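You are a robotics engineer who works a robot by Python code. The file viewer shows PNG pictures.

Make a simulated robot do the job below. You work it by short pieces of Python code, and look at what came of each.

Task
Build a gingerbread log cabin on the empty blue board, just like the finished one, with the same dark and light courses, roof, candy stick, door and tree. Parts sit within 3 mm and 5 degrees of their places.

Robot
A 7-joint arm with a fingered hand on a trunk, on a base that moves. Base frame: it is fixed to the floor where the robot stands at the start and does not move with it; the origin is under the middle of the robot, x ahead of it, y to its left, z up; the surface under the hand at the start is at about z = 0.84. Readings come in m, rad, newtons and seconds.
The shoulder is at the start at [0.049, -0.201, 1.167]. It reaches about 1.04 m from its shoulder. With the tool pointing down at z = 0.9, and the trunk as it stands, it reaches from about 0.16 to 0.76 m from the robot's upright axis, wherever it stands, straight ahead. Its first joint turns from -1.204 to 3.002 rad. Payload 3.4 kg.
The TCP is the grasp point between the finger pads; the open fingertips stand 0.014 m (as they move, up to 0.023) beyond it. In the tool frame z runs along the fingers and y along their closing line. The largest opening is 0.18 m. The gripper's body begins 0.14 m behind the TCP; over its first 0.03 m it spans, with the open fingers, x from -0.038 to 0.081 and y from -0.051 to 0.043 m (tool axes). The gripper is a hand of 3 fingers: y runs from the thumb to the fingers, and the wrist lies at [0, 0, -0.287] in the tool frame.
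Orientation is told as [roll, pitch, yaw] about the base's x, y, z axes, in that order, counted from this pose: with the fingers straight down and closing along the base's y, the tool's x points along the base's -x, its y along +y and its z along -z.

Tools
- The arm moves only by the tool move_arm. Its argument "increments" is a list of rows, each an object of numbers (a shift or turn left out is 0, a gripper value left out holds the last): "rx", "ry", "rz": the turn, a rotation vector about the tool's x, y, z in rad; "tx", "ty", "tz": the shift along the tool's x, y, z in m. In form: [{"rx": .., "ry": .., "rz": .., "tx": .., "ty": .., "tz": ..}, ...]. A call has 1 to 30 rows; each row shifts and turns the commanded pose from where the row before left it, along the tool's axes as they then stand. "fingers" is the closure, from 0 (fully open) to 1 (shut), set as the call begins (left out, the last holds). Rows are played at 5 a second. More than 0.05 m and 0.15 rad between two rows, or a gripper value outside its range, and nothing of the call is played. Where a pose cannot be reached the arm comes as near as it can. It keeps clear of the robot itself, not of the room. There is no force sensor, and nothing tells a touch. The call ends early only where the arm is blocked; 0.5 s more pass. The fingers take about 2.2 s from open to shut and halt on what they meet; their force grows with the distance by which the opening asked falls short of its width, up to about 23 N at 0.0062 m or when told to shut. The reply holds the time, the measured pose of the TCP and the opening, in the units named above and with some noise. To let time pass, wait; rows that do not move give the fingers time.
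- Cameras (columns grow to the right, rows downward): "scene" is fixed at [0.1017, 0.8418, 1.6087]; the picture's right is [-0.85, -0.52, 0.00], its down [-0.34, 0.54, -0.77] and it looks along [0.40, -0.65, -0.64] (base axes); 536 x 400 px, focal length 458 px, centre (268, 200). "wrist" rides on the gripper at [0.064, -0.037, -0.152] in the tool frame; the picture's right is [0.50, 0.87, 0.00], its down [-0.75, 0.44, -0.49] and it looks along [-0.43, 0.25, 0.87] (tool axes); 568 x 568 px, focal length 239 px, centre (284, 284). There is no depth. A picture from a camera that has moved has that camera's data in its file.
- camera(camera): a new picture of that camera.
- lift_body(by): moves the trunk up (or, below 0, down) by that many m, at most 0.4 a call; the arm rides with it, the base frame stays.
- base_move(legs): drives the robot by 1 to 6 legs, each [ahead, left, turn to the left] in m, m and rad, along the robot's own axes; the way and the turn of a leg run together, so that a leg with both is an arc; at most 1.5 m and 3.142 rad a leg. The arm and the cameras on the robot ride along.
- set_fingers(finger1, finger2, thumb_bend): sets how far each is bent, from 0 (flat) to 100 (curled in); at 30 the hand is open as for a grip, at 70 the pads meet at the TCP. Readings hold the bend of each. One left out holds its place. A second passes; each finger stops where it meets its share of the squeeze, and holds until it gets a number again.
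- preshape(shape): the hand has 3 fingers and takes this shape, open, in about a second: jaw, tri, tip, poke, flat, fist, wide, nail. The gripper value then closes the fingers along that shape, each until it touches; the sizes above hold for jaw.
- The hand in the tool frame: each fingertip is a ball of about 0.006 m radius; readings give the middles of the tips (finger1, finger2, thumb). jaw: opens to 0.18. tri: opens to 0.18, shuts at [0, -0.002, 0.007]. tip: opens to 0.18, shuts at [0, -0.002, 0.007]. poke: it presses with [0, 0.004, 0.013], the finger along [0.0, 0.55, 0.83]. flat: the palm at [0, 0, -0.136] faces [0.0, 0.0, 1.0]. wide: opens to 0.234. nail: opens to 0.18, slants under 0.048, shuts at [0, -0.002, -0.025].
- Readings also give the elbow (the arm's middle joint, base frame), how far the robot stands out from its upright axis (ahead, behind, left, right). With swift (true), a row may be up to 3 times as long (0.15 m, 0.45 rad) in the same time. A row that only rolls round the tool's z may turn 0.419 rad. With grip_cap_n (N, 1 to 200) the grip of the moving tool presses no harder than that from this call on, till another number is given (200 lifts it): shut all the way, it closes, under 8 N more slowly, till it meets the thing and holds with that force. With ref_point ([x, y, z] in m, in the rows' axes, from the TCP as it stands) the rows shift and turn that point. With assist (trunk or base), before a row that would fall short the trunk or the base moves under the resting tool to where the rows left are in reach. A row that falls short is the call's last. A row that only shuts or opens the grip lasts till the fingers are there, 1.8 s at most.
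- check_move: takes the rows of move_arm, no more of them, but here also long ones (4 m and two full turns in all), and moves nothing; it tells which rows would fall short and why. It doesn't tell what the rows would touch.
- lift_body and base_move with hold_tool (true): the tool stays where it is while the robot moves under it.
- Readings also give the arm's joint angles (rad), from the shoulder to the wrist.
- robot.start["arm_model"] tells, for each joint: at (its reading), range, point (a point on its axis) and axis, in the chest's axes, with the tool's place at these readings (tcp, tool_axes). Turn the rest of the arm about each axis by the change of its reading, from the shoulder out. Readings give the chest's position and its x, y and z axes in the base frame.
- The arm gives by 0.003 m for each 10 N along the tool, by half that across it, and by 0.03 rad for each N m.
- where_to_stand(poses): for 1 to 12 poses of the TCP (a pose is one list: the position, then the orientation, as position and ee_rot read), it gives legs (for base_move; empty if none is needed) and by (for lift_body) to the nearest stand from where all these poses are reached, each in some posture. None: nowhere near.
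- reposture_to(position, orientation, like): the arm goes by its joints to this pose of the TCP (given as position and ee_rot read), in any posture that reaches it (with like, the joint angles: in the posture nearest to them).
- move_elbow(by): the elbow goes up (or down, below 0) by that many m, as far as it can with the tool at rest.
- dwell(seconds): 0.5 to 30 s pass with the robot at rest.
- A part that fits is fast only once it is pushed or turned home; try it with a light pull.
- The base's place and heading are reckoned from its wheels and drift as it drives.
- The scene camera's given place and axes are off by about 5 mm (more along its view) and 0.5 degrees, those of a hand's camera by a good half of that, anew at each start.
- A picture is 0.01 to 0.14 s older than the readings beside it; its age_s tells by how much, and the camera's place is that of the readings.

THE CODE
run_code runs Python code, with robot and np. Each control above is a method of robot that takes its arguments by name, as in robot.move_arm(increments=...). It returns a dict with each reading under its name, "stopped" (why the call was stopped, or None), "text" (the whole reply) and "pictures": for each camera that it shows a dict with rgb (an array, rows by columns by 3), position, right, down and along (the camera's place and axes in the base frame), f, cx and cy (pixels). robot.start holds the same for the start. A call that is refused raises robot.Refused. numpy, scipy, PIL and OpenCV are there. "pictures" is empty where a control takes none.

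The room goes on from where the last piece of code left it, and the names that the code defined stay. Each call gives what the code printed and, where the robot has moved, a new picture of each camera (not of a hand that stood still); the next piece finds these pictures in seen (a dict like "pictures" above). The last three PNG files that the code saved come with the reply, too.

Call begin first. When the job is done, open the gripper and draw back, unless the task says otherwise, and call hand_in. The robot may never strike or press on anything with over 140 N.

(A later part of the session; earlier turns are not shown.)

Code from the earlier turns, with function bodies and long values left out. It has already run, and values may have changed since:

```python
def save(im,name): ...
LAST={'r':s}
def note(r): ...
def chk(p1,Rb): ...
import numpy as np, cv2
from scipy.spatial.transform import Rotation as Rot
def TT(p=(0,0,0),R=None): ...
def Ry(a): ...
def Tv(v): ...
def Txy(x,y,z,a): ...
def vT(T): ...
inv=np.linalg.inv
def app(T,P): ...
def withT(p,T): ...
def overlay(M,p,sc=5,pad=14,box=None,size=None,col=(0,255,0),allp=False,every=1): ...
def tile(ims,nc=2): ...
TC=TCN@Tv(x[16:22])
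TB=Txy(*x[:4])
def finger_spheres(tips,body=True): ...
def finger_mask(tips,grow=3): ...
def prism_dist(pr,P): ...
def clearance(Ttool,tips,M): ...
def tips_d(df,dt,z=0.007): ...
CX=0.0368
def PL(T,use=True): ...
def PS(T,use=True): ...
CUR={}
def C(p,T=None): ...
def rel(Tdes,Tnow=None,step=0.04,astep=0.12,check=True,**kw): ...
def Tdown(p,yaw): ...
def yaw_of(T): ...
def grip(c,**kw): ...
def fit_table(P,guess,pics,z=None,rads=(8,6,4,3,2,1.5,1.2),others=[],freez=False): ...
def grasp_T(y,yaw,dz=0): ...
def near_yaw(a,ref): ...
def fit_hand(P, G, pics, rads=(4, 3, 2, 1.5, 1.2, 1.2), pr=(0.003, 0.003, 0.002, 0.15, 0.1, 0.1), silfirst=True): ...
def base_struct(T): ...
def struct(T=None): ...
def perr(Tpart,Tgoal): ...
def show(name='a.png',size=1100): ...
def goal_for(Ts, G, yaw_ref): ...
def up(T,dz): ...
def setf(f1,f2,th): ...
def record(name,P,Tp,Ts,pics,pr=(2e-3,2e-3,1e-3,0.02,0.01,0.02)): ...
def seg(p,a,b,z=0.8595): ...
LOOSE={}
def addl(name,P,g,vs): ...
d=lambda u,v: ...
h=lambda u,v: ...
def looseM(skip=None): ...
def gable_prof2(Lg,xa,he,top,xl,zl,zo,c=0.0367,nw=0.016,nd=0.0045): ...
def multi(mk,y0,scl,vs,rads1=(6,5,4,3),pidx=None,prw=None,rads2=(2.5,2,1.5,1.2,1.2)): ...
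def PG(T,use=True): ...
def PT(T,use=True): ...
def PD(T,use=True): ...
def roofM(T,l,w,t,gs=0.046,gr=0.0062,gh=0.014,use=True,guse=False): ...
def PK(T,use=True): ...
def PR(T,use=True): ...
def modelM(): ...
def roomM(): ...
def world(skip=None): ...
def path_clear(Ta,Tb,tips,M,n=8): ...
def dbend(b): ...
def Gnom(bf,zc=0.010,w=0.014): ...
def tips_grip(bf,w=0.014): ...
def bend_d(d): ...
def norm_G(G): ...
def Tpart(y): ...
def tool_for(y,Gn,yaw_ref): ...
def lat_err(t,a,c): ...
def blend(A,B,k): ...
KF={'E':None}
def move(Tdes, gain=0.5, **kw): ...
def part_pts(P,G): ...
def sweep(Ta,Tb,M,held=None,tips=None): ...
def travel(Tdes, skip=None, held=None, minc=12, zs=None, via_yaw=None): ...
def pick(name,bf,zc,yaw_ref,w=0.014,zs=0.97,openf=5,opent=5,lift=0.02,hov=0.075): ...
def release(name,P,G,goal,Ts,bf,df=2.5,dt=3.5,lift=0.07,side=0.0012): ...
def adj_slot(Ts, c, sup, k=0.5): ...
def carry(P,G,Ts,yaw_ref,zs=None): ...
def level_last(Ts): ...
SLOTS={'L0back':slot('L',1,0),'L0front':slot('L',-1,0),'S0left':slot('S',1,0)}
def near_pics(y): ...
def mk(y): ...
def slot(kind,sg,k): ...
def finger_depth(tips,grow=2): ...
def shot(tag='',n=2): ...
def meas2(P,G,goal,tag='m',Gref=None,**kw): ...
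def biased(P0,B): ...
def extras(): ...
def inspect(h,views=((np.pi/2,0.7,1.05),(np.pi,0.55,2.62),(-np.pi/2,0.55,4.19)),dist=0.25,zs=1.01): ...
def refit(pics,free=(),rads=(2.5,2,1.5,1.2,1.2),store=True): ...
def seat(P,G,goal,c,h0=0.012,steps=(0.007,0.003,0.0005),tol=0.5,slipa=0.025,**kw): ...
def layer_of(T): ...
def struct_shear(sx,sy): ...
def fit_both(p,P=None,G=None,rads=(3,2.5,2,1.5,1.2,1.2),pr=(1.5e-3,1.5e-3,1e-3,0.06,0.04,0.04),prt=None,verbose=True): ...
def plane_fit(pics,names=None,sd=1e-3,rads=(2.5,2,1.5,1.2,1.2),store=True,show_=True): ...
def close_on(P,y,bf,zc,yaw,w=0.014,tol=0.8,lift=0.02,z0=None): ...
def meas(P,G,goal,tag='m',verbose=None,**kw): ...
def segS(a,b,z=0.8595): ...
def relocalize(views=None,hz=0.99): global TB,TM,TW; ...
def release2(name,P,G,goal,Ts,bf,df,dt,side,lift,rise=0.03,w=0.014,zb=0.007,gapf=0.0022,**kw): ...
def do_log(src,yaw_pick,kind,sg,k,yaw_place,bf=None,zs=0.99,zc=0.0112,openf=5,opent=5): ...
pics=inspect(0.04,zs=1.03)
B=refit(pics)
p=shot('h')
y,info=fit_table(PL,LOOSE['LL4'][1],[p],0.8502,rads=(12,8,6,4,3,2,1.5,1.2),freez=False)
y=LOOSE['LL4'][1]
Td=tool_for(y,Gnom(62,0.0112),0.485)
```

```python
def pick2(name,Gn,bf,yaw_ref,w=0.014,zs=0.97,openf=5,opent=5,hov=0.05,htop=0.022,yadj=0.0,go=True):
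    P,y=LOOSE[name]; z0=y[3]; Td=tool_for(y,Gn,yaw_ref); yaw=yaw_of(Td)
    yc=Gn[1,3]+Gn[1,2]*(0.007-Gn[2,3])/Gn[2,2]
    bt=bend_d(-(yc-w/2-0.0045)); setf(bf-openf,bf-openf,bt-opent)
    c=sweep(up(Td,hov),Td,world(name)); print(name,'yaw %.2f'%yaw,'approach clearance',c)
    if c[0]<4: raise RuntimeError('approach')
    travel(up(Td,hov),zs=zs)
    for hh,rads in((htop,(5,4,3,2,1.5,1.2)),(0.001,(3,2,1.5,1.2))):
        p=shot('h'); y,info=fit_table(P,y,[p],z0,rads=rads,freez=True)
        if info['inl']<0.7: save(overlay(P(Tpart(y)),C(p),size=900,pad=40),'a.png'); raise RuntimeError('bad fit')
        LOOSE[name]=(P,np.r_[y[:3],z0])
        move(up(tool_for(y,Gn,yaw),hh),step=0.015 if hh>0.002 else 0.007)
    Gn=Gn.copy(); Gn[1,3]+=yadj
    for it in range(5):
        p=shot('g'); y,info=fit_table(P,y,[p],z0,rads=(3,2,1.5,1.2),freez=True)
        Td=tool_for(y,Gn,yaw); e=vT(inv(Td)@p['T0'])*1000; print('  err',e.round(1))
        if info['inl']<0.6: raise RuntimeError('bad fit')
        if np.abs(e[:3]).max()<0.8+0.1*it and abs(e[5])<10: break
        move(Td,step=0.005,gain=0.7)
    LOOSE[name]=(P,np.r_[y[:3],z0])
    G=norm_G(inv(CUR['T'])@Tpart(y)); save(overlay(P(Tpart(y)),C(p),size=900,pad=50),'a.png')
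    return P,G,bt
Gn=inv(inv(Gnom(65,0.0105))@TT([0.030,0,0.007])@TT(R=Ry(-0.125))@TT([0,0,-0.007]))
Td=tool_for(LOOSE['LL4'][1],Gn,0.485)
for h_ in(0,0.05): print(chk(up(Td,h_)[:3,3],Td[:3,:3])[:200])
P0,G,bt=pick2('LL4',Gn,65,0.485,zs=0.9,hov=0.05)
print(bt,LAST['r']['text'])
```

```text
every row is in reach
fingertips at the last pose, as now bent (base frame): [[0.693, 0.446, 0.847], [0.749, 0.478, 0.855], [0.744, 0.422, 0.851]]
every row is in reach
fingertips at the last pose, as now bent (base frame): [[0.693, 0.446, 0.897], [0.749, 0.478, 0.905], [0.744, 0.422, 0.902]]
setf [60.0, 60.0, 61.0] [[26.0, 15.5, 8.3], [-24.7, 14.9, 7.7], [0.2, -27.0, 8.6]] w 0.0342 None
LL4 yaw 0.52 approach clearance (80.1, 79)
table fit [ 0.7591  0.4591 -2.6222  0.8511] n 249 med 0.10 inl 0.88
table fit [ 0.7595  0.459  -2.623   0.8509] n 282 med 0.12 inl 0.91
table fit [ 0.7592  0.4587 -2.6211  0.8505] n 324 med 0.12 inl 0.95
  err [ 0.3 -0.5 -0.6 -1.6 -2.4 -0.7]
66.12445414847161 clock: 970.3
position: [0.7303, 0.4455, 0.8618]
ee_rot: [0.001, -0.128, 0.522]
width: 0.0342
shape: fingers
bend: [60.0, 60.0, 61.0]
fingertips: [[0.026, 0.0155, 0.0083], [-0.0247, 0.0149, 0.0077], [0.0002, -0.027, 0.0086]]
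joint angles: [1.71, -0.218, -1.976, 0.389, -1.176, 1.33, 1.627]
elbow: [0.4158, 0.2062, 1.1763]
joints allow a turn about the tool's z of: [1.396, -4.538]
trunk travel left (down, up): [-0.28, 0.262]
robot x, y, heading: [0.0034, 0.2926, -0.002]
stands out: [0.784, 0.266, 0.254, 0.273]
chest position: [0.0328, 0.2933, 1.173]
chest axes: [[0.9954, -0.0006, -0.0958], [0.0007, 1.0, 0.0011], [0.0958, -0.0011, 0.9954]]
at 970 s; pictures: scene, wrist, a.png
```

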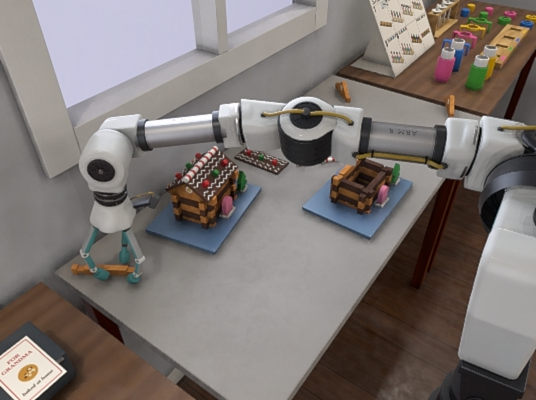

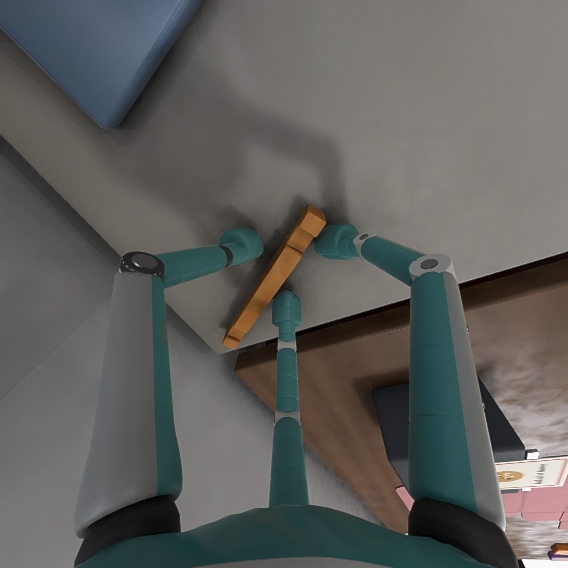

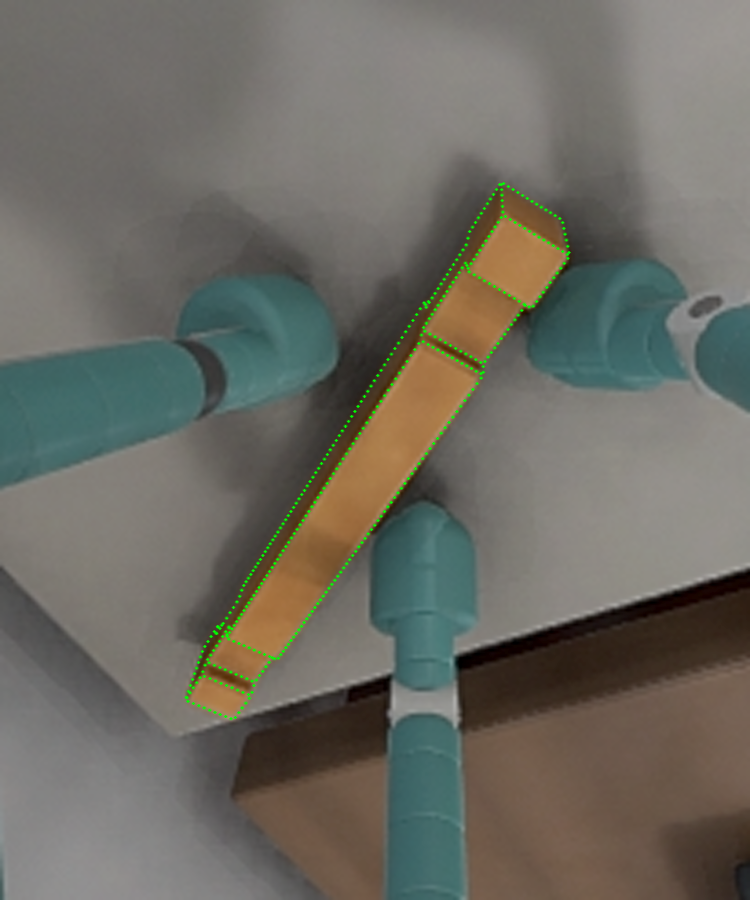

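```python
bf=65
setf(bf-1,bf-1,int(bt-1.5)); setf(bf,bf,int(bt-0.7)); setf(bf,bf,int(bt+4.5))
p=shot('g'); G,info=fit_hand(P0,G,[p],rads=(3,2.5,2,1.5,1.2,1.2),pr=(1.5e-3,2e-3,0.7e-3,0.04,0.04,0.04))
print((CUR['T']@G)[:3,3], np.degrees(Rot.from_matrix((CUR['T']@G)[:3,:3]).as_euler('xyz')))
move(TT([-0.008,-0.005,0.008])@CUR['T'],step=0.005)
p=shot('g'); G,info=fit_hand(P0,G,[p],rads=(3,2.5,2,1.5,1.2,1.2),pr=(1.5e-3,2e-3,0.7e-3,0.06,0.06,0.06))
print((CUR['T']@G)[:3,3], np.degrees(Rot.from_matrix((CUR['T']@G)[:3,:3]).as_euler('xyz')))
save(overlay(P0(G),withT(CUR['p'],TC),size=800,pad=40),'a.png')
```

```text
setf [64.0, 64.0, 64.0] [[16.9, 10.1, 7.4], [-16.6, 10.0, 8.5], [-0.6, -20.1, 7.2]] w 0.0193 None
setf [65.0, 65.0, 65.0] [[14.9, 8.9, 8.0], [-15.3, 9.3, 8.2], [0.3, -17.9, 7.7]] w 0.0159 None
setf [65.0, 65.0, 69.0] [[15.7, 10.5, 8.2], [-14.8, 10.4, 7.8], [0.1, -12.9, 9.1]] w 0.0126 None
in hand mm [-29.15  -1.11  15.17] deg [-1.06 -7.06  0.68] n 382 med 0.13 inl 0.91 sd [0.29 0.14 0.48 9.56 5.27 1.73]
[0.75796 0.46011 0.85052] [  -1.05346    0.25645 -149.44885]
in hand mm [-28.82  -1.23  15.72] deg [-1.5  -8.42  0.82] n 383 med 0.13 inl 0.91 sd [0.28 0.12 0.48 9.46 5.07 1.67]
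[0.74987 0.45444 0.8569 ] [  -1.4732    -1.07491 -149.36314]
at 976 s; pictures: scene, wrist, a.png
```

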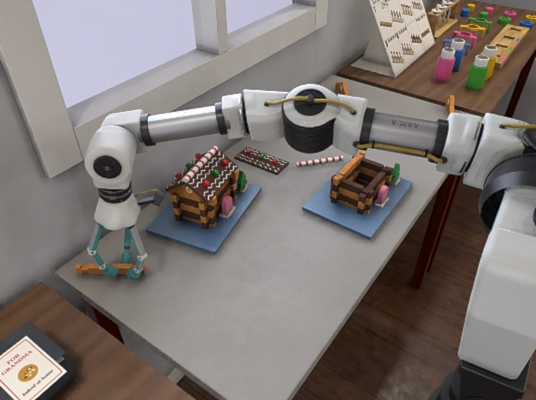

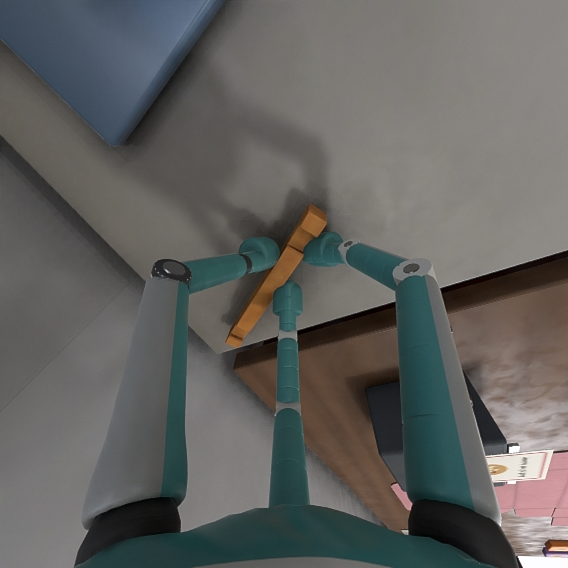

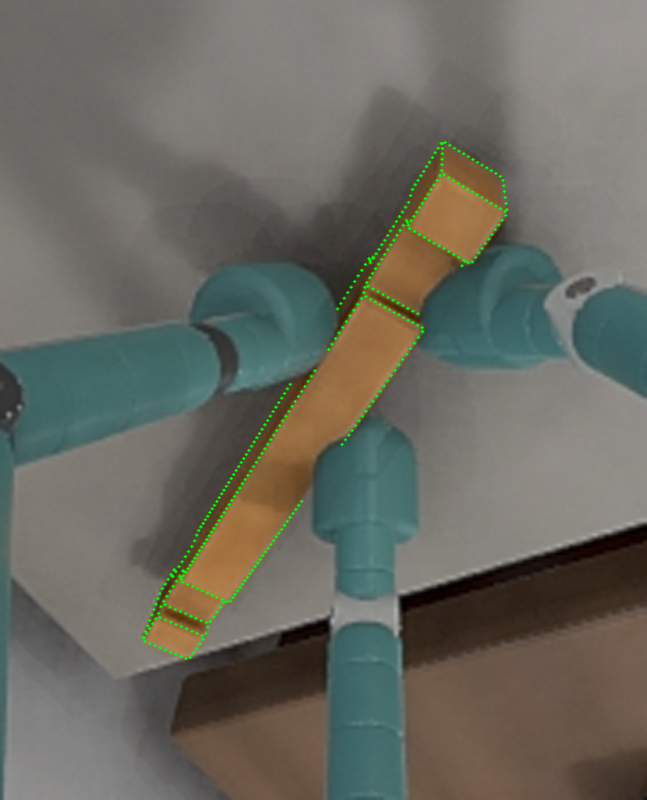

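```python
Tl=CUR['T']@G; yl=np.arctan2(Tl[1,0],Tl[0,0])
Tg=Txy(0.60,0.415,0.8502,yl)
Td=up(Tg,0.006)@inv(G); print(sweep(CUR['T'],Td,world('LL4'),held=part_pts(P0,G)))
move(Td,step=0.025)
p=shot('g'); G,info=fit_hand(P0,G,[p],rads=(3,2.5,2,1.5,1.2,1.2),pr=(1.5e-3,2e-3,0.7e-3,0.06,0.06,0.06))
print((CUR['T']@G)[:3,3], np.degrees(Rot.from_matrix((CUR['T']@G)[:3,:3]).as_euler('xyz')))
move(up(Tg,0.0003)@inv(G),step=0.003)
p=shot('g'); G,info=fit_hand(P0,G,[p],rads=(3,2.5,2,1.5,1.2,1.2),pr=(1.5e-3,2e-3,0.7e-3,0.06,0.06,0.06))
Tl=CUR['T']@G; print(Tl[:3,3], np.degrees(Rot.from_matrix(Tl[:3,:3]).as_euler('xyz')))
setf(59,59,60); move(up(CUR['T'],0.04),step=0.01)
p=shot('h'); y,info=fit_table(PL,[Tl[0,3],Tl[1,3],yl],[p],0.8502,rads=(5,4,3,2,1.5,1.2),freez=True); LOOSE['LL4']=(PL,np.r_[y[:3],0.8502])
save(overlay(PL(Tpart(y)),C(p),size=800,pad=40),'a.png')
```

```text
(31.9, 79)
in hand mm [-29.11  -1.12  16.19] deg [-1.94 -8.34  0.8 ] n 378 med 0.11 inl 0.92 sd [0.3  0.12 0.48 8.62 5.   1.58]
[0.59925 0.41463 0.85671] [  -0.49989    0.03332 -149.38095]
in hand mm [-29.31  -1.06  16.24] deg [-1.7  -7.87  0.71] n 380 med 0.12 inl 0.92 sd [0.28 0.11 0.46 8.78 4.9  1.59]
[0.59992 0.41567 0.84901] [   0.21384    0.45318 -149.56737]
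setf [59.0, 59.0, 60.0] [[26.8, 16.5, 6.7], [-26.4, 14.7, 7.3], [0.5, -27.8, 6.9]] w 0.0359 None
table fit [ 0.6006  0.4143 -2.6075  0.85  ] n 268 med 0.10 inl 0.93
at 984 s; pictures: scene, wrist, a.png
```

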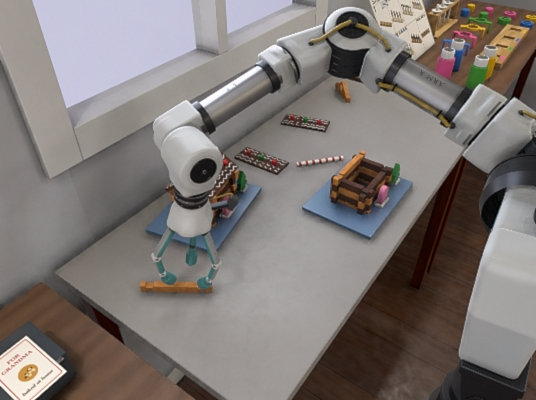

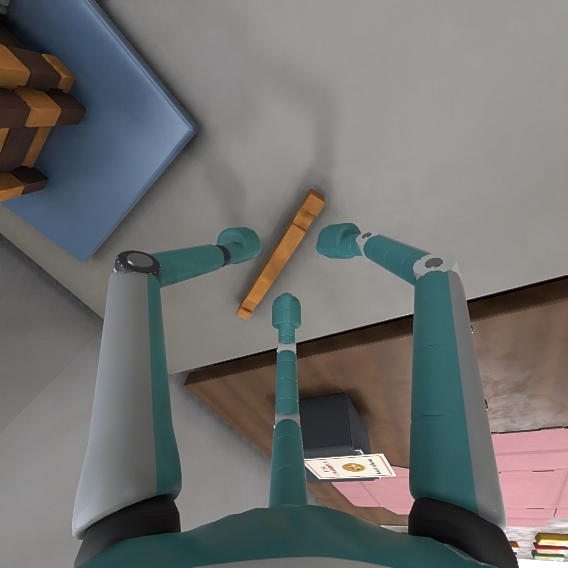

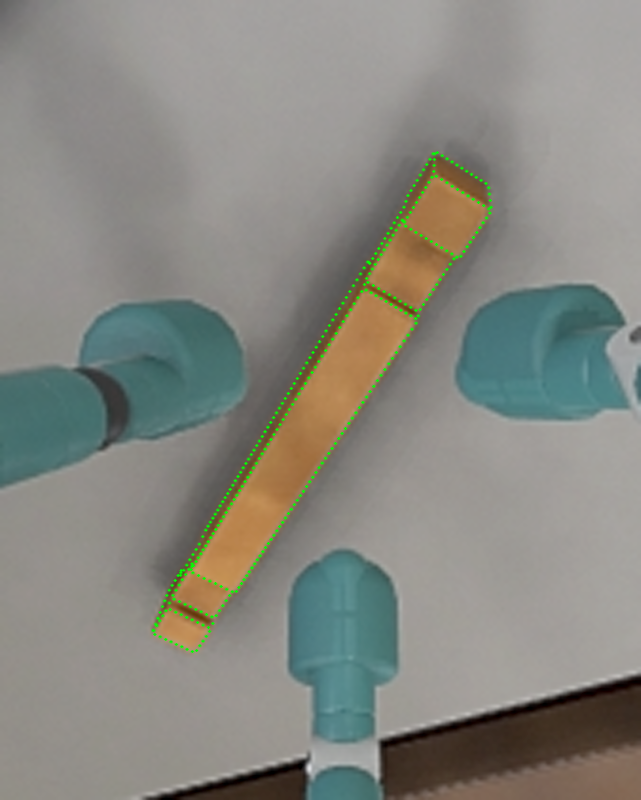

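```python
do_log('LL4',0.53,'L',-1,3,np.pi/2,zs=1.03)
```

```text
setf [56.0, 56.0, 62.0] [[33.7, 19.6, 6.1], [-31.6, 19.0, 7.1], [0.0, -25.0, 7.1]] w 0.039 None
LL4 yaw 0.53 approach clearance (72.6, 40)
table fit [ 0.5992  0.4144 -2.6074  0.8503] n 262 med 0.11 inl 0.96
table fit [ 0.6     0.4146 -2.6084  0.8508] n 325 med 0.09 inl 0.95
table fit [ 0.6002  0.4144 -2.6085  0.8504] n 359 med 0.07 inl 0.92
  err [ 0.1  0.2 -2.2 -1.   0.6 -2.7]
table fit [ 0.5992  0.4148 -2.6092  0.8502] n 362 med 0.09 inl 0.94
  err [ 0.4 -0.3 -0.3 -0.8  2.3 -3.1]
in hand mm [-0.45 -0.16 11.49] deg [ 0.11  0.25 -0.21] n 490 med 0.09 inl 0.95 sd [0.11 0.1  0.38 6.96 6.56 1.83]
  bias [ 0.  -0.  -0.   1.1  2.1 -0.5]
setf [61.0, 61.0, 65.0] [[23.2, 14.0, 7.6], [-23.7, 13.5, 7.6], [-0.4, -17.9, 7.0]] w 0.0247 None
setf [62.0, 62.0, 65.0] [[21.0, 12.0, 7.0], [-20.8, 12.1, 6.9], [0.0, -16.1, 7.7]] w 0.0198 None
setf [62.0, 62.0, 69.0] [[21.3, 13.6, 7.7], [-20.8, 13.0, 7.8], [0.1, -10.3, 8.2]] w 0.0159 None
in hand mm [-0.62  1.25 11.58] deg [-0.19 -0.04  0.26] n 441 med 0.10 inl 0.92 sd [0.11 0.11 0.42 7.49 6.8  1.9 ]
in hand mm [-0.68  1.33 11.79] deg [-0.6   0.71  0.14] n 438 med 0.10 inl 0.93 sd [0.11 0.11 0.42 6.83 7.02 1.87]
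[62.0, 62.0, 69.0] [[0.0213, 0.0136, 0.0077], [-0.0208, 0.013, 0.0078], [0.0001, -0.0103, 0.0082]]
support offsets mm [[0.57, -0.46], [0.87, 0.12]]
seat clearance (np.float64(7.7), 74, 1, 39)
m mm [-2.  -1.3 58.4] deg [ 0.1 -0.2 -0.3] | hand [-0.6  1.1 11.7] [-0.6  0.7  0.2] | corr [ 0.2 -0.4 -0.3] lean [-0.7 -0.1] s0.85 h0.94
m mm [ 1.5  0.8 28.3] deg [-0.   0.1  0.2] | hand [-0.5  1.  11.5] [-0.5  0.5  0.2] | corr [-0.3 -1.1 -0.2] lean [ 1.8 -0.7] s0.75 h0.95
door/tree clearance (16.8, 0)
align mm [ 0.7 -0.8 12.7] deg [ 0.2 -0.1 -0.3] | hand [-0.5  1.  11.5] [-0.4  0.5  0.2] | corr [-0.5 -1.3 -0.5] lean [ 2.6 -0.6] s0.76 h0.95
align mm [ 0.3  0.4 12.1] deg [ 0.1 -0.1 -0.2] | hand [-0.5  1.  11.5] [-0.4  0.5  0.2] | corr [ 0.3 -1.  -0. ] lean [ 0.  -0.7] s0.79 h0.95
align mm [-0.3  0.3 12.7] deg [ 0.  -0.  -0.3] | hand [-0.5  1.  11.5] [-0.4  0.5  0.2] | corr [ 0.3 -1.   0.5] lean [-0.1 -0.6] s0.80 h0.94
down7 mm [-0.5  0.7  7.1] deg [0.1 0.2 0.4] | hand [-0.5  1.  11.4] [-0.4  0.7  0.3] | corr [ 0.2 -0.9 -0.5] lean [-0.3 -0.2] s0.85 h0.94
down3 mm [ 0.6 -0.6  3.5] deg [ 0.  -0.   0.3] | hand [-0.5  1.  11.4] [-0.4  0.5  0.2] | corr [-0.7 -0.8 -0.4] lean [-0.4 -0.2] s0.89 h0.95
down0 mm [ 0.2 -0.4  0.5] deg [-0.1 -0.  -0.1] | hand [-0.5  1.  11.4] [-0.4  0.5  0.2] | corr [ 0.1 -0.5 -0.3] lean [-0.4 -0.2] s0.89 h0.95
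setf [57.0, 57.0, 65.0] [[30.1, 17.1, 7.1], [-29.6, 17.5, 7.4], [0.7, -18.1, 7.6]] w 0.031 None
released mm [ 0.2 -0.8  0.5] deg [ 0.3 -0.3 -0. ] | hand [-0.5  1.5 11.6] [-0.1  0.2  0.3] | corr [ 0.1 -0.5 -0.4] lean [-0.4 -0.2] s0.87 h0.95
gaps fingers 2.6 thumb 6.6 side 0.0
at release [0.2 0.7 0.5] [-0.3  0.3 -0.2]
L2front[-0.4  1. ] S2left[0.2 0.6] S2right[-0.5  1. ] L3back[-0.8  0.4] L3front[-0.9  0.4] corr [-0.8 -0.7 -0.3] inl 0.86
at 1021 s; pictures: scene, wrist, a.png
```

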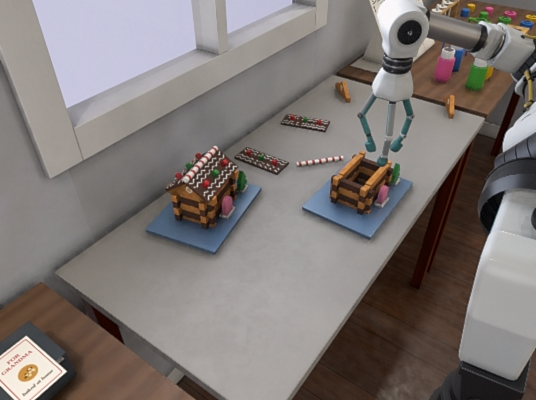

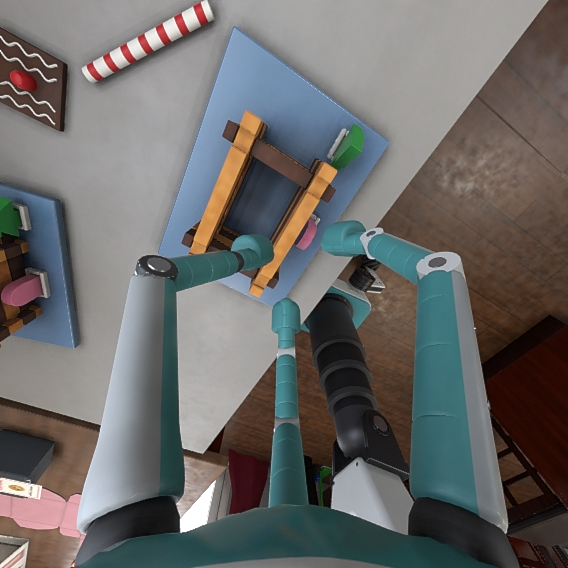

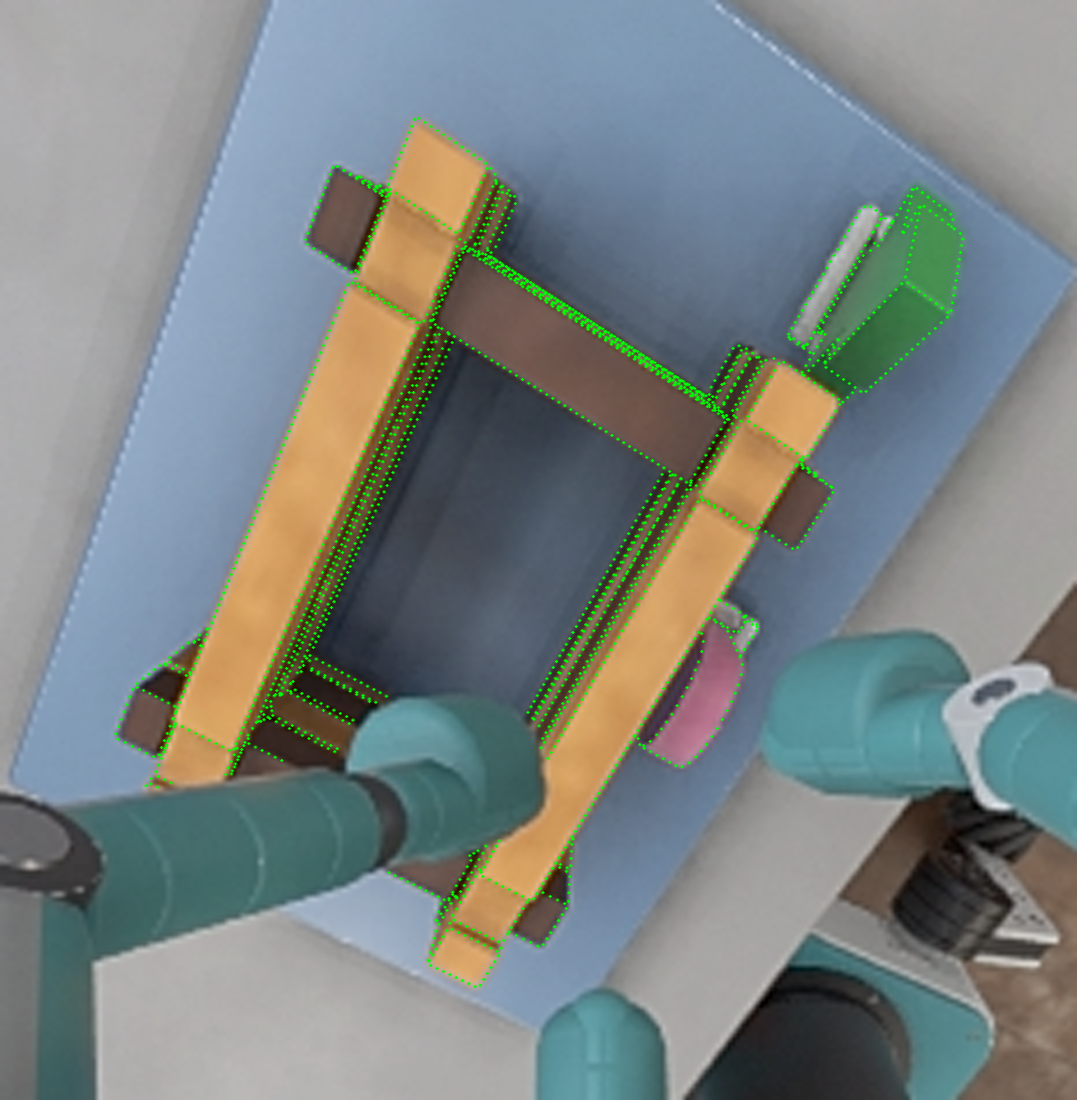

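```python
travel(Tdown([0.40,-0.10,1.10],2.3),via_yaw=2.3)
r=note(robot.base_move(legs=[[0,-0.38,0]])); print(r['text']); KF['E']=None; p=shot('b'); grip(0.0); relocalize(hz=1.03); print(TB.round(4)); r=grip(0.75)
```

```text
clock: 1027.5
position: [0.4049, -0.4816, 1.0978]
ee_rot: [0.001, -0.002, 2.304]
width: 0.0311
shape: fingers
bend: [57.0, 57.0, 65.0]
fingertips: [[0.0301, 0.0171, 0.0071], [-0.0315, 0.0175, 0.0071], [0.0007, -0.0181, 0.0076]]
joint angles: [2.384, 1.365, -1.773, 1.827, -1.299, 2.014, -0.222]
elbow: [0.1391, -0.6577, 1.2292]
trunk travel left (down, up): [-0.272, 0.27]
robot x, y, heading: [0.0016, -0.0883, 0.005]
stands out: [0.495, 0.269, 0.253, 0.652]
chest position: [0.035, -0.0968, 1.1665]
chest axes: [[0.9949, 0.0068, -0.1011], [-0.006, 0.9999, 0.0085], [0.1012, -0.0078, 0.9948]]
grip 0.0 w 0.18 [30.0, 30.0, 29.0] [[0.0838, 0.0479, 0.008], [-0.0846, 0.0477, 0.0083], [0.0004, -0.0958, 0.0083]]
coarse [ 0.0005   0.00345 -0.0019 ]
fit n=4850 med=0.25 inl=0.85
shift [ 0.00121  0.00346 -0.00243  0.00001]
[[ 0.9978  0.066   0.      0.3989]
 [-0.066   0.9978  0.     -0.0676]
 [ 0.      0.      1.      0.8546]
 [ 0.      0.      0.      1.    ]]
grip 0.75 w 0.0448 [60.0, 60.0, 60.0] [[0.0259, 0.0137, 0.0073], [-0.0247, 0.0157, 0.0072], [-0.0007, -0.029, 0.008]]
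at 1043 s; pictures: scene, wrist, a.png
```

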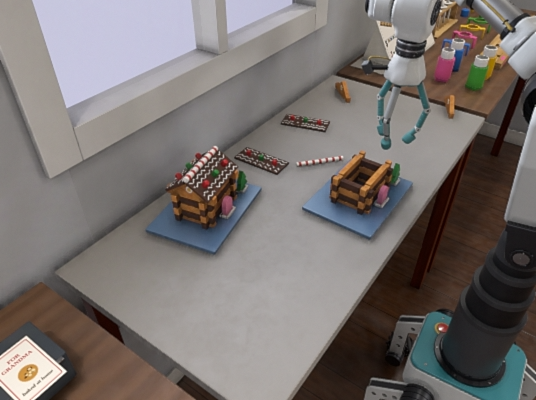

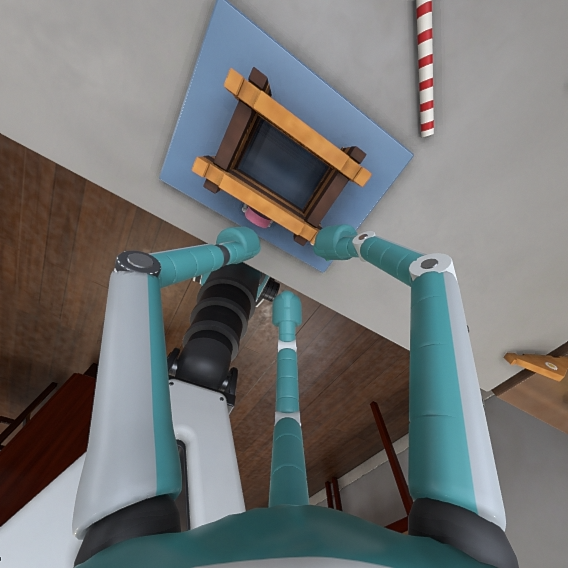

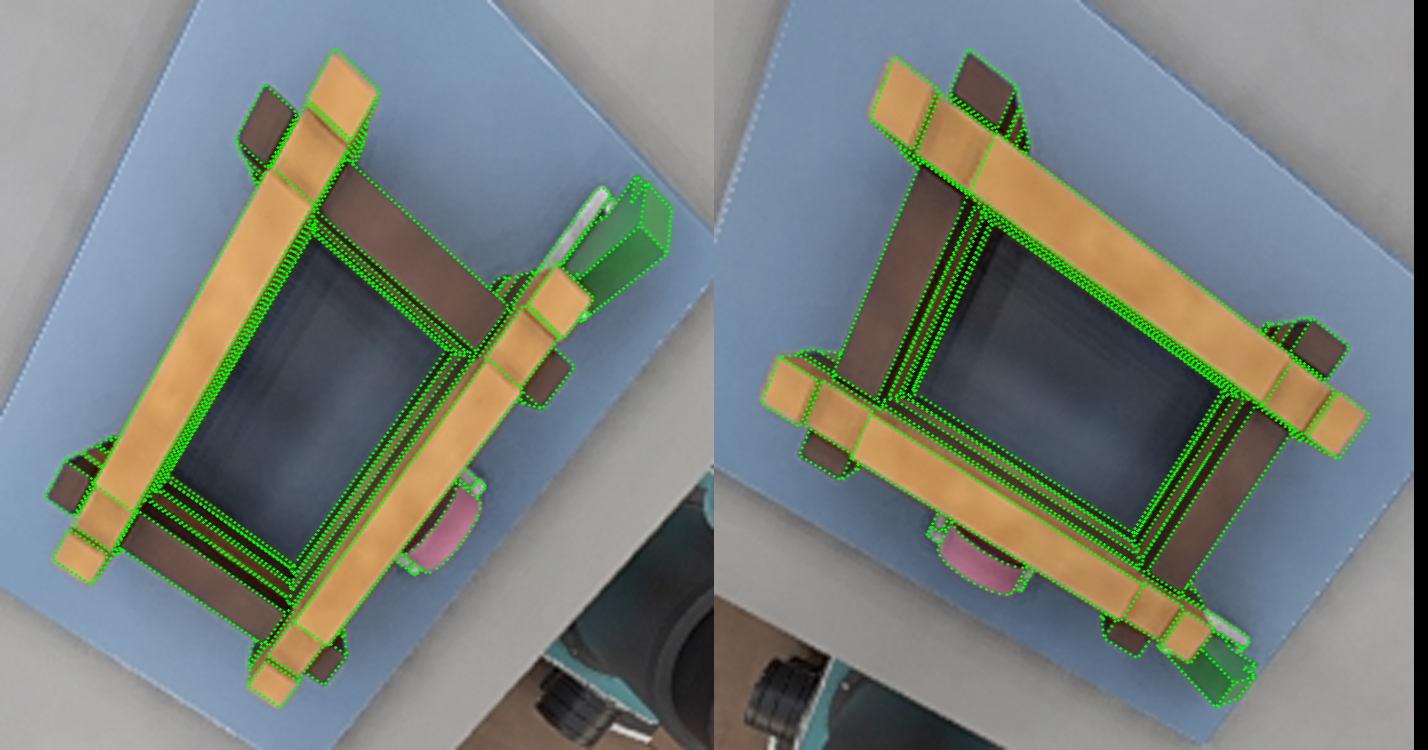

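```python
pics=inspect(0.045,zs=1.04); B=refit(pics); save(tile([overlay(*b_,size=620,pad=20) for b_ in B]),'a.png')
```

```text
grip 0.0 w 0.1805 [30.0, 30.0, 28.0] [[0.084, 0.0483, 0.0083], [-0.0842, 0.0484, 0.0082], [0.0005, -0.0966, 0.008]]
grip 0.75 w 0.044 [60.0, 60.0, 60.0] [[0.025, 0.0139, 0.0068], [-0.0247, 0.0139, 0.0068], [-0.0006, -0.0294, 0.007]]
fit n=8881 med=0.20 inl=0.85
L0back    mm [-0.43 -0.13 -0.25] deg [-0.    0.   -0.29]
L0front   mm [-0.38  0.43 -0.3 ] deg [-0.    0.   -0.22]
S0left    mm [-0.34 -0.18 -0.31] deg [-0.    0.   -0.01]
S0right   mm [-0.62  0.02 -0.25] deg [-0.   -0.   -0.05]
door      mm [-0.24 -0.37  0.66] deg [-0.33 -0.69  0.11]
tree      mm [ 0.69 -0.03  0.15] deg [ 0.03 -0.33 -0.5 ]
L1back    mm [ 0.62  0.5  -0.31] deg [-0.    0.   -0.03]
L1front   mm [ 0.83  0.63 -0.25] deg [-0.   -0.   -0.15]
S1left    mm [ 0.17  0.47 -0.31] deg [ 0.    0.   -0.31]
S1right   mm [-0.34  0.59 -0.32] deg [-0.   -0.   -0.23]
L2back    mm [ 0.96 -0.05 -0.3 ] deg [-0.   -0.   -0.18]
L2front   mm [ 1.17  0.24 -0.35] deg [-0.   -0.   -0.14]
S2left    mm [ 0.14  1.05 -0.32] deg [-0.    0.   -0.33]
S2right   mm [-0.23  1.3  -0.36] deg [-0.    0.   -0.21]
L3back    mm [ 0.98  0.45 -0.44] deg [ 0.   -0.01 -0.19]
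L3front   mm [ 1.06  0.67 -0.35] deg [-0.   -0.01 -0.31]
at 1072 s; pictures: scene, wrist, a.png
```

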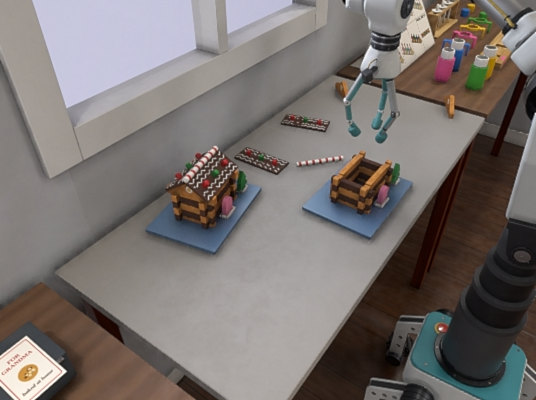

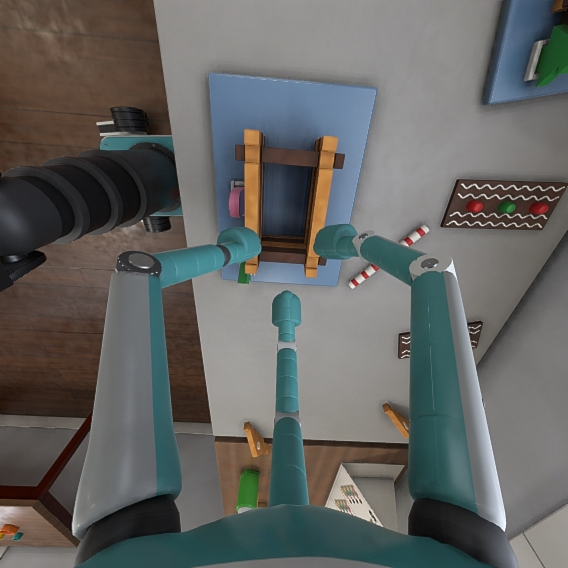

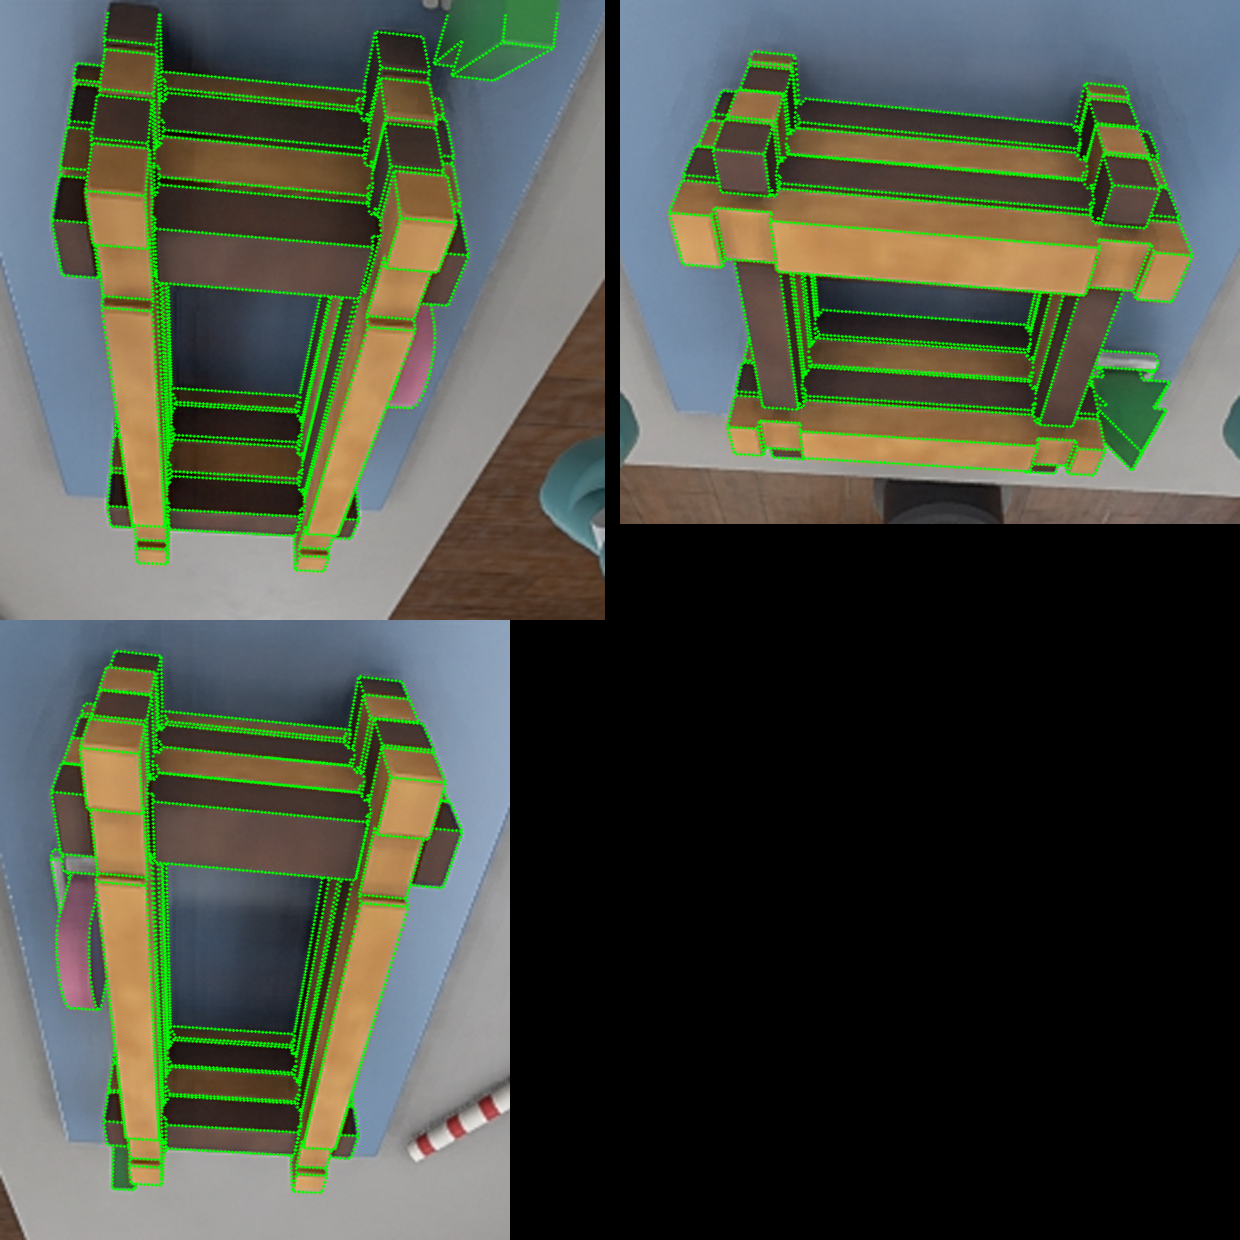

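```python
GnG=Gnom(63,0.024,0.0135)
y=LOOSE['G2'][1]; Td=tool_for(y,GnG,2.0); print(yaw_of(Td))
print(clearance(inv(GnG),tips_grip(63,0.0135),PG(np.eye(4))))
setf(57,57,60)
travel(up(Td,0.10),zs=1.04)
p=shot('h'); y,info=fit_table(PG,y,[p],0.8502,rads=(6,4,3,2,1.5,1.2),freez=True)
save(overlay(PG(Tpart(y)),C(p),size=900,pad=60),'a.png')
if info['inl']>0.75: LOOSE['G2']=(PG,np.r_[y[:3],0.8502])
```

```text
1.960209785936682
(np.float64(-2.5), 0, 0, 1)
setf [56.0, 56.0, 60.0] [[33.2, 18.9, 7.2], [-32.9, 18.7, 6.8], [-0.6, -29.4, 7.0]] w 0.0426 None
table fit [ 0.3271 -0.6684 -1.1841  0.8509] n 197 med 0.13 inl 0.96
at 1080 s; pictures: scene, wrist, a.png
```

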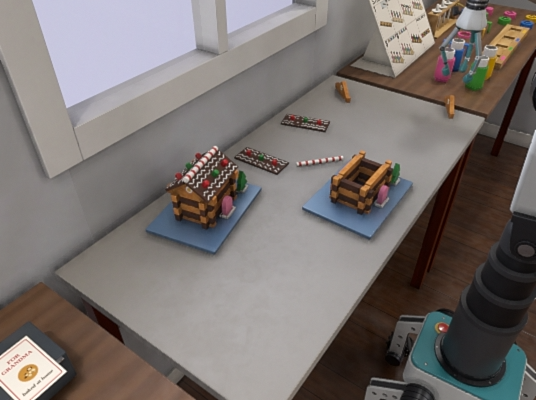

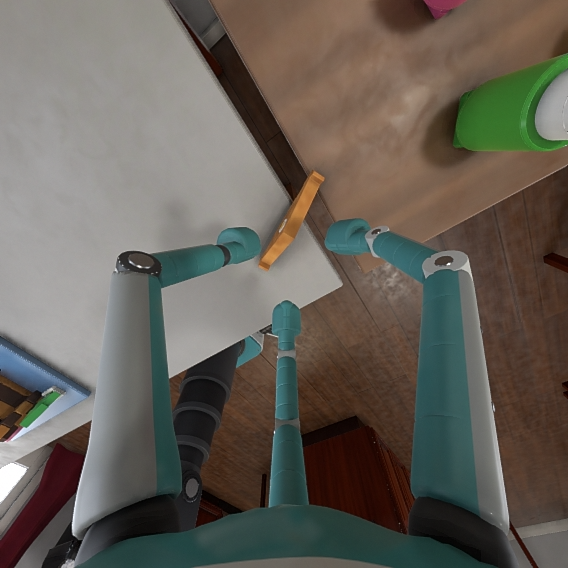

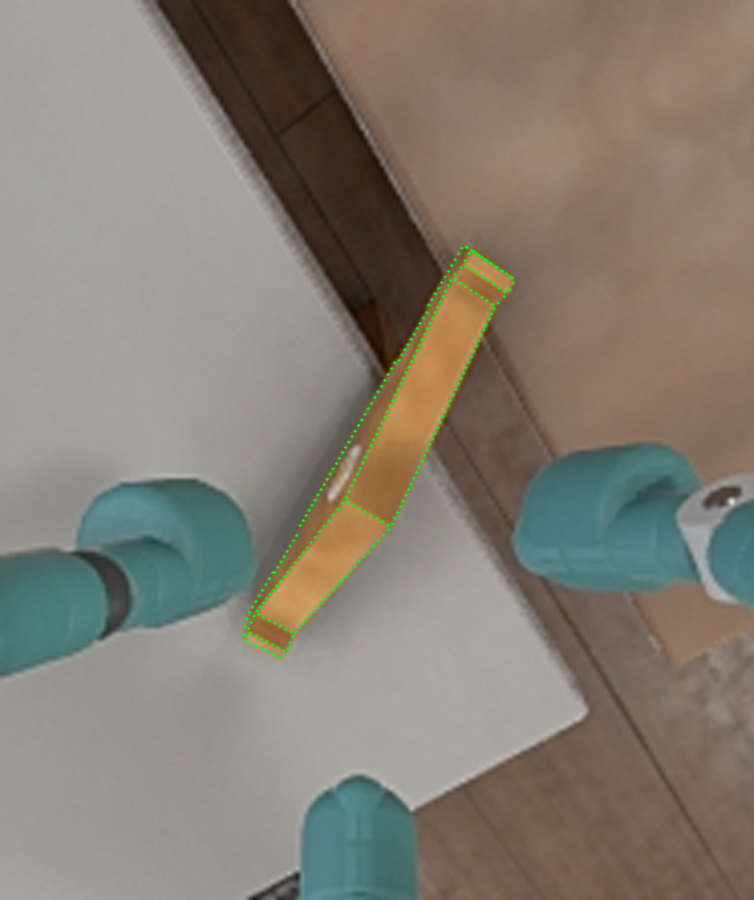

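```python
def close2(P,G,bt,bf,lift=0.02,usebias=True):
    p=CUR['p']
    Gf,info=fit_hand(P,G,[p],rads=(1.5,1.2,1.0,1.0),pr=(1e-3,1e-3,0.6e-3,0.03,0.03,0.03)); bv=vT(inv(G)@Gf)
    if abs(bv[3])>0.03 or abs(bv[4])>0.05 or np.abs(bv[:3]).max()>0.001: print('  bias rejected',bv); bv*=0; Gf=G
    CUR['bias']=Tv(bv); print('  bias',(bv*1000).round(1))
    setf(bf-1,bf-1,int(bt-1.5)); setf(bf,bf,int(bt-0.7)); setf(bf,bf,int(bt+4.5))
    p=shot('g'); G,info=fit_hand(P,Gf,[p],rads=(3,2.5,2,1.5,1.2,1.2),pr=(1.5e-3,2e-3,0.7e-3,0.04,0.04,0.04))
    if lift:
        move(up(CUR['T'],lift),step=0.007); p=shot('l'); G,info=fit_hand(P,G,[p],rads=(2.5,2,1.5,1.2,1.2),pr=(1.5e-3,1.5e-3,0.7e-3,0.05,0.05,0.05))
    save(overlay(P(G),withT(CUR['p'],TC),size=900,pad=40),'a.png')
    return G
P0,G,bt=pick2('G2',GnG,63,1.96,w=0.0135,zs=0.9,hov=0.07,htop=0.042,yadj=-0.0003)
G=close2(P0,G,bt,63); del LOOSE['G2']
```

```text
setf [57.0, 57.0, 62.0] [[30.6, 17.9, 6.5], [-31.3, 18.0, 7.1], [0.0, -24.0, 7.3]] w 0.0379 None
G2 yaw 1.96 approach clearance (99.0, -1)
table fit [ 0.3266 -0.6684 -1.1843  0.8505] n 213 med 0.14 inl 0.98
table fit [ 0.3278 -0.6682 -1.184   0.8506] n 249 med 0.14 inl 0.98
table fit [ 0.3273 -0.6679 -1.1856  0.8499] n 298 med 0.12 inl 0.97
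  err [ 1.8  0.1 -2.2 -0.   3.2  3.2]
table fit [ 0.3275 -0.6679 -1.1851  0.8511] n 306 med 0.11 inl 0.98
  err [-0.2 -0.6 -0.3  0.1  0.5 -5.1]
in hand mm [ 0.12 -0.54 24.43] deg [ 0.    0.52 -0.4 ] n 398 med 0.09 inl 0.97 sd [0.12 0.1  0.31 3.22 5.16 1.92]
  bias [-0.  -0.  -0.1  0.1  8.6 -1.8]
setf [62.0, 62.0, 65.0] [[21.8, 12.9, 7.0], [-20.7, 13.8, 7.3], [-0.3, -17.7, 6.9]] w 0.022 None
setf [63.0, 63.0, 66.0] [[19.0, 11.3, 7.0], [-18.6, 10.8, 7.6], [0.7, -15.9, 7.6]] w 0.0184 None
setf [63.0, 63.0, 68.0] [[18.6, 11.4, 7.9], [-19.3, 12.5, 7.1], [0.2, -10.8, 7.8]] w 0.0147 None
in hand mm [-0.11 -0.11 24.38] deg [-0.3   0.63 -0.65] n 354 med 0.10 inl 0.98 sd [0.12 0.11 0.33 3.38 5.21 1.95]
in hand mm [-0.18 -0.03 24.37] deg [-0.61  0.89 -0.75] n 349 med 0.10 inl 0.97 sd [0.12 0.1  0.33 3.24 5.13 1.92]
at 1094 s; pictures: scene, wrist, a.png
```

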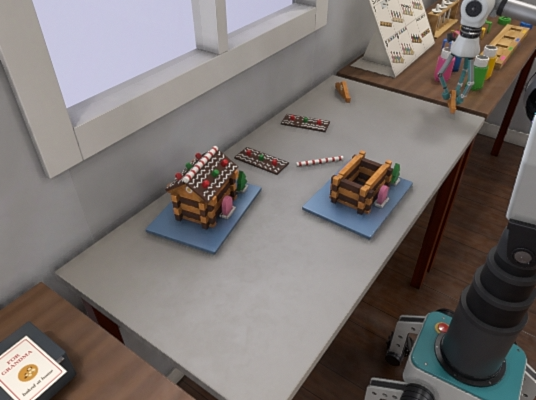

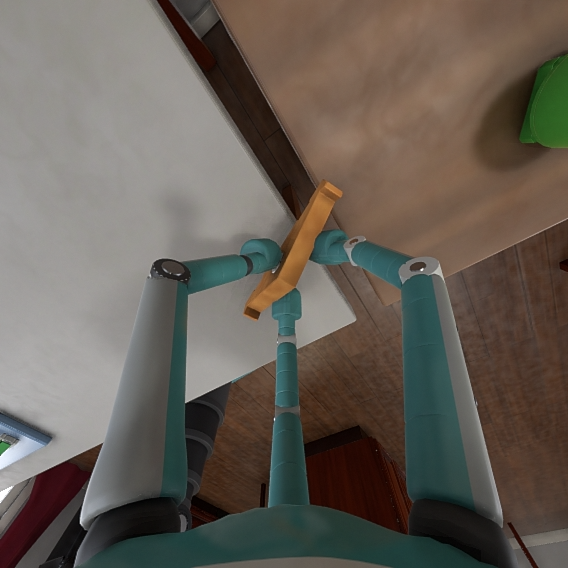

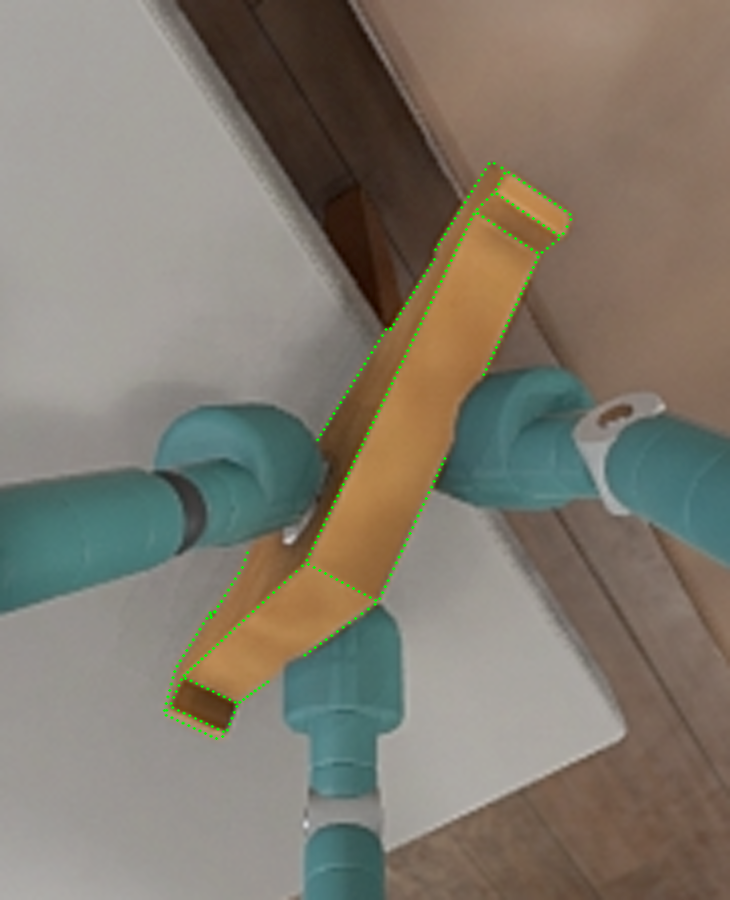

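```python
Bs=Tv(vT(CUR['bias'])*0.8); P=biased(P0,Bs); G=G@inv(Bs); CUR['held']=(P0,P,G)
name='S3right'; Ts=slot('S',-1,3); SLOTS[name]=Ts; Ta=adj_slot(Ts,CX,['L3back','L3front'],0.6)
G,goal=carry(P,G,Ta,np.pi,zs=1.04); CUR['held']=(P0,P,G); CUR['goal']=goal
```

```text
support offsets mm [[-0.64, 0.99], [-0.96, 1.06]]
seat clearance (np.float64(9.1), 76, 0, 1)
m mm [ 0.3  0.3 61.4] deg [ 0.1 -0.4 -0. ] | hand [ 0.1 -0.2 24.1] [-0.8  0.2 -0.7] | corr [ 0.6 -0.3 -0.3] lean [ 0.  -0.2] s0.91 h0.99
m mm [ 0.6  0.8 28.8] deg [-0.1  0.  -0. ] | hand [ 0.2 -0.2 24.1] [-0.8  0.1 -0.7] | corr [ 0.2 -0.   0.1] lean [0.2 0.1] s0.90 h0.97
at 1103 s; pictures: scene, wrist, a.png
```

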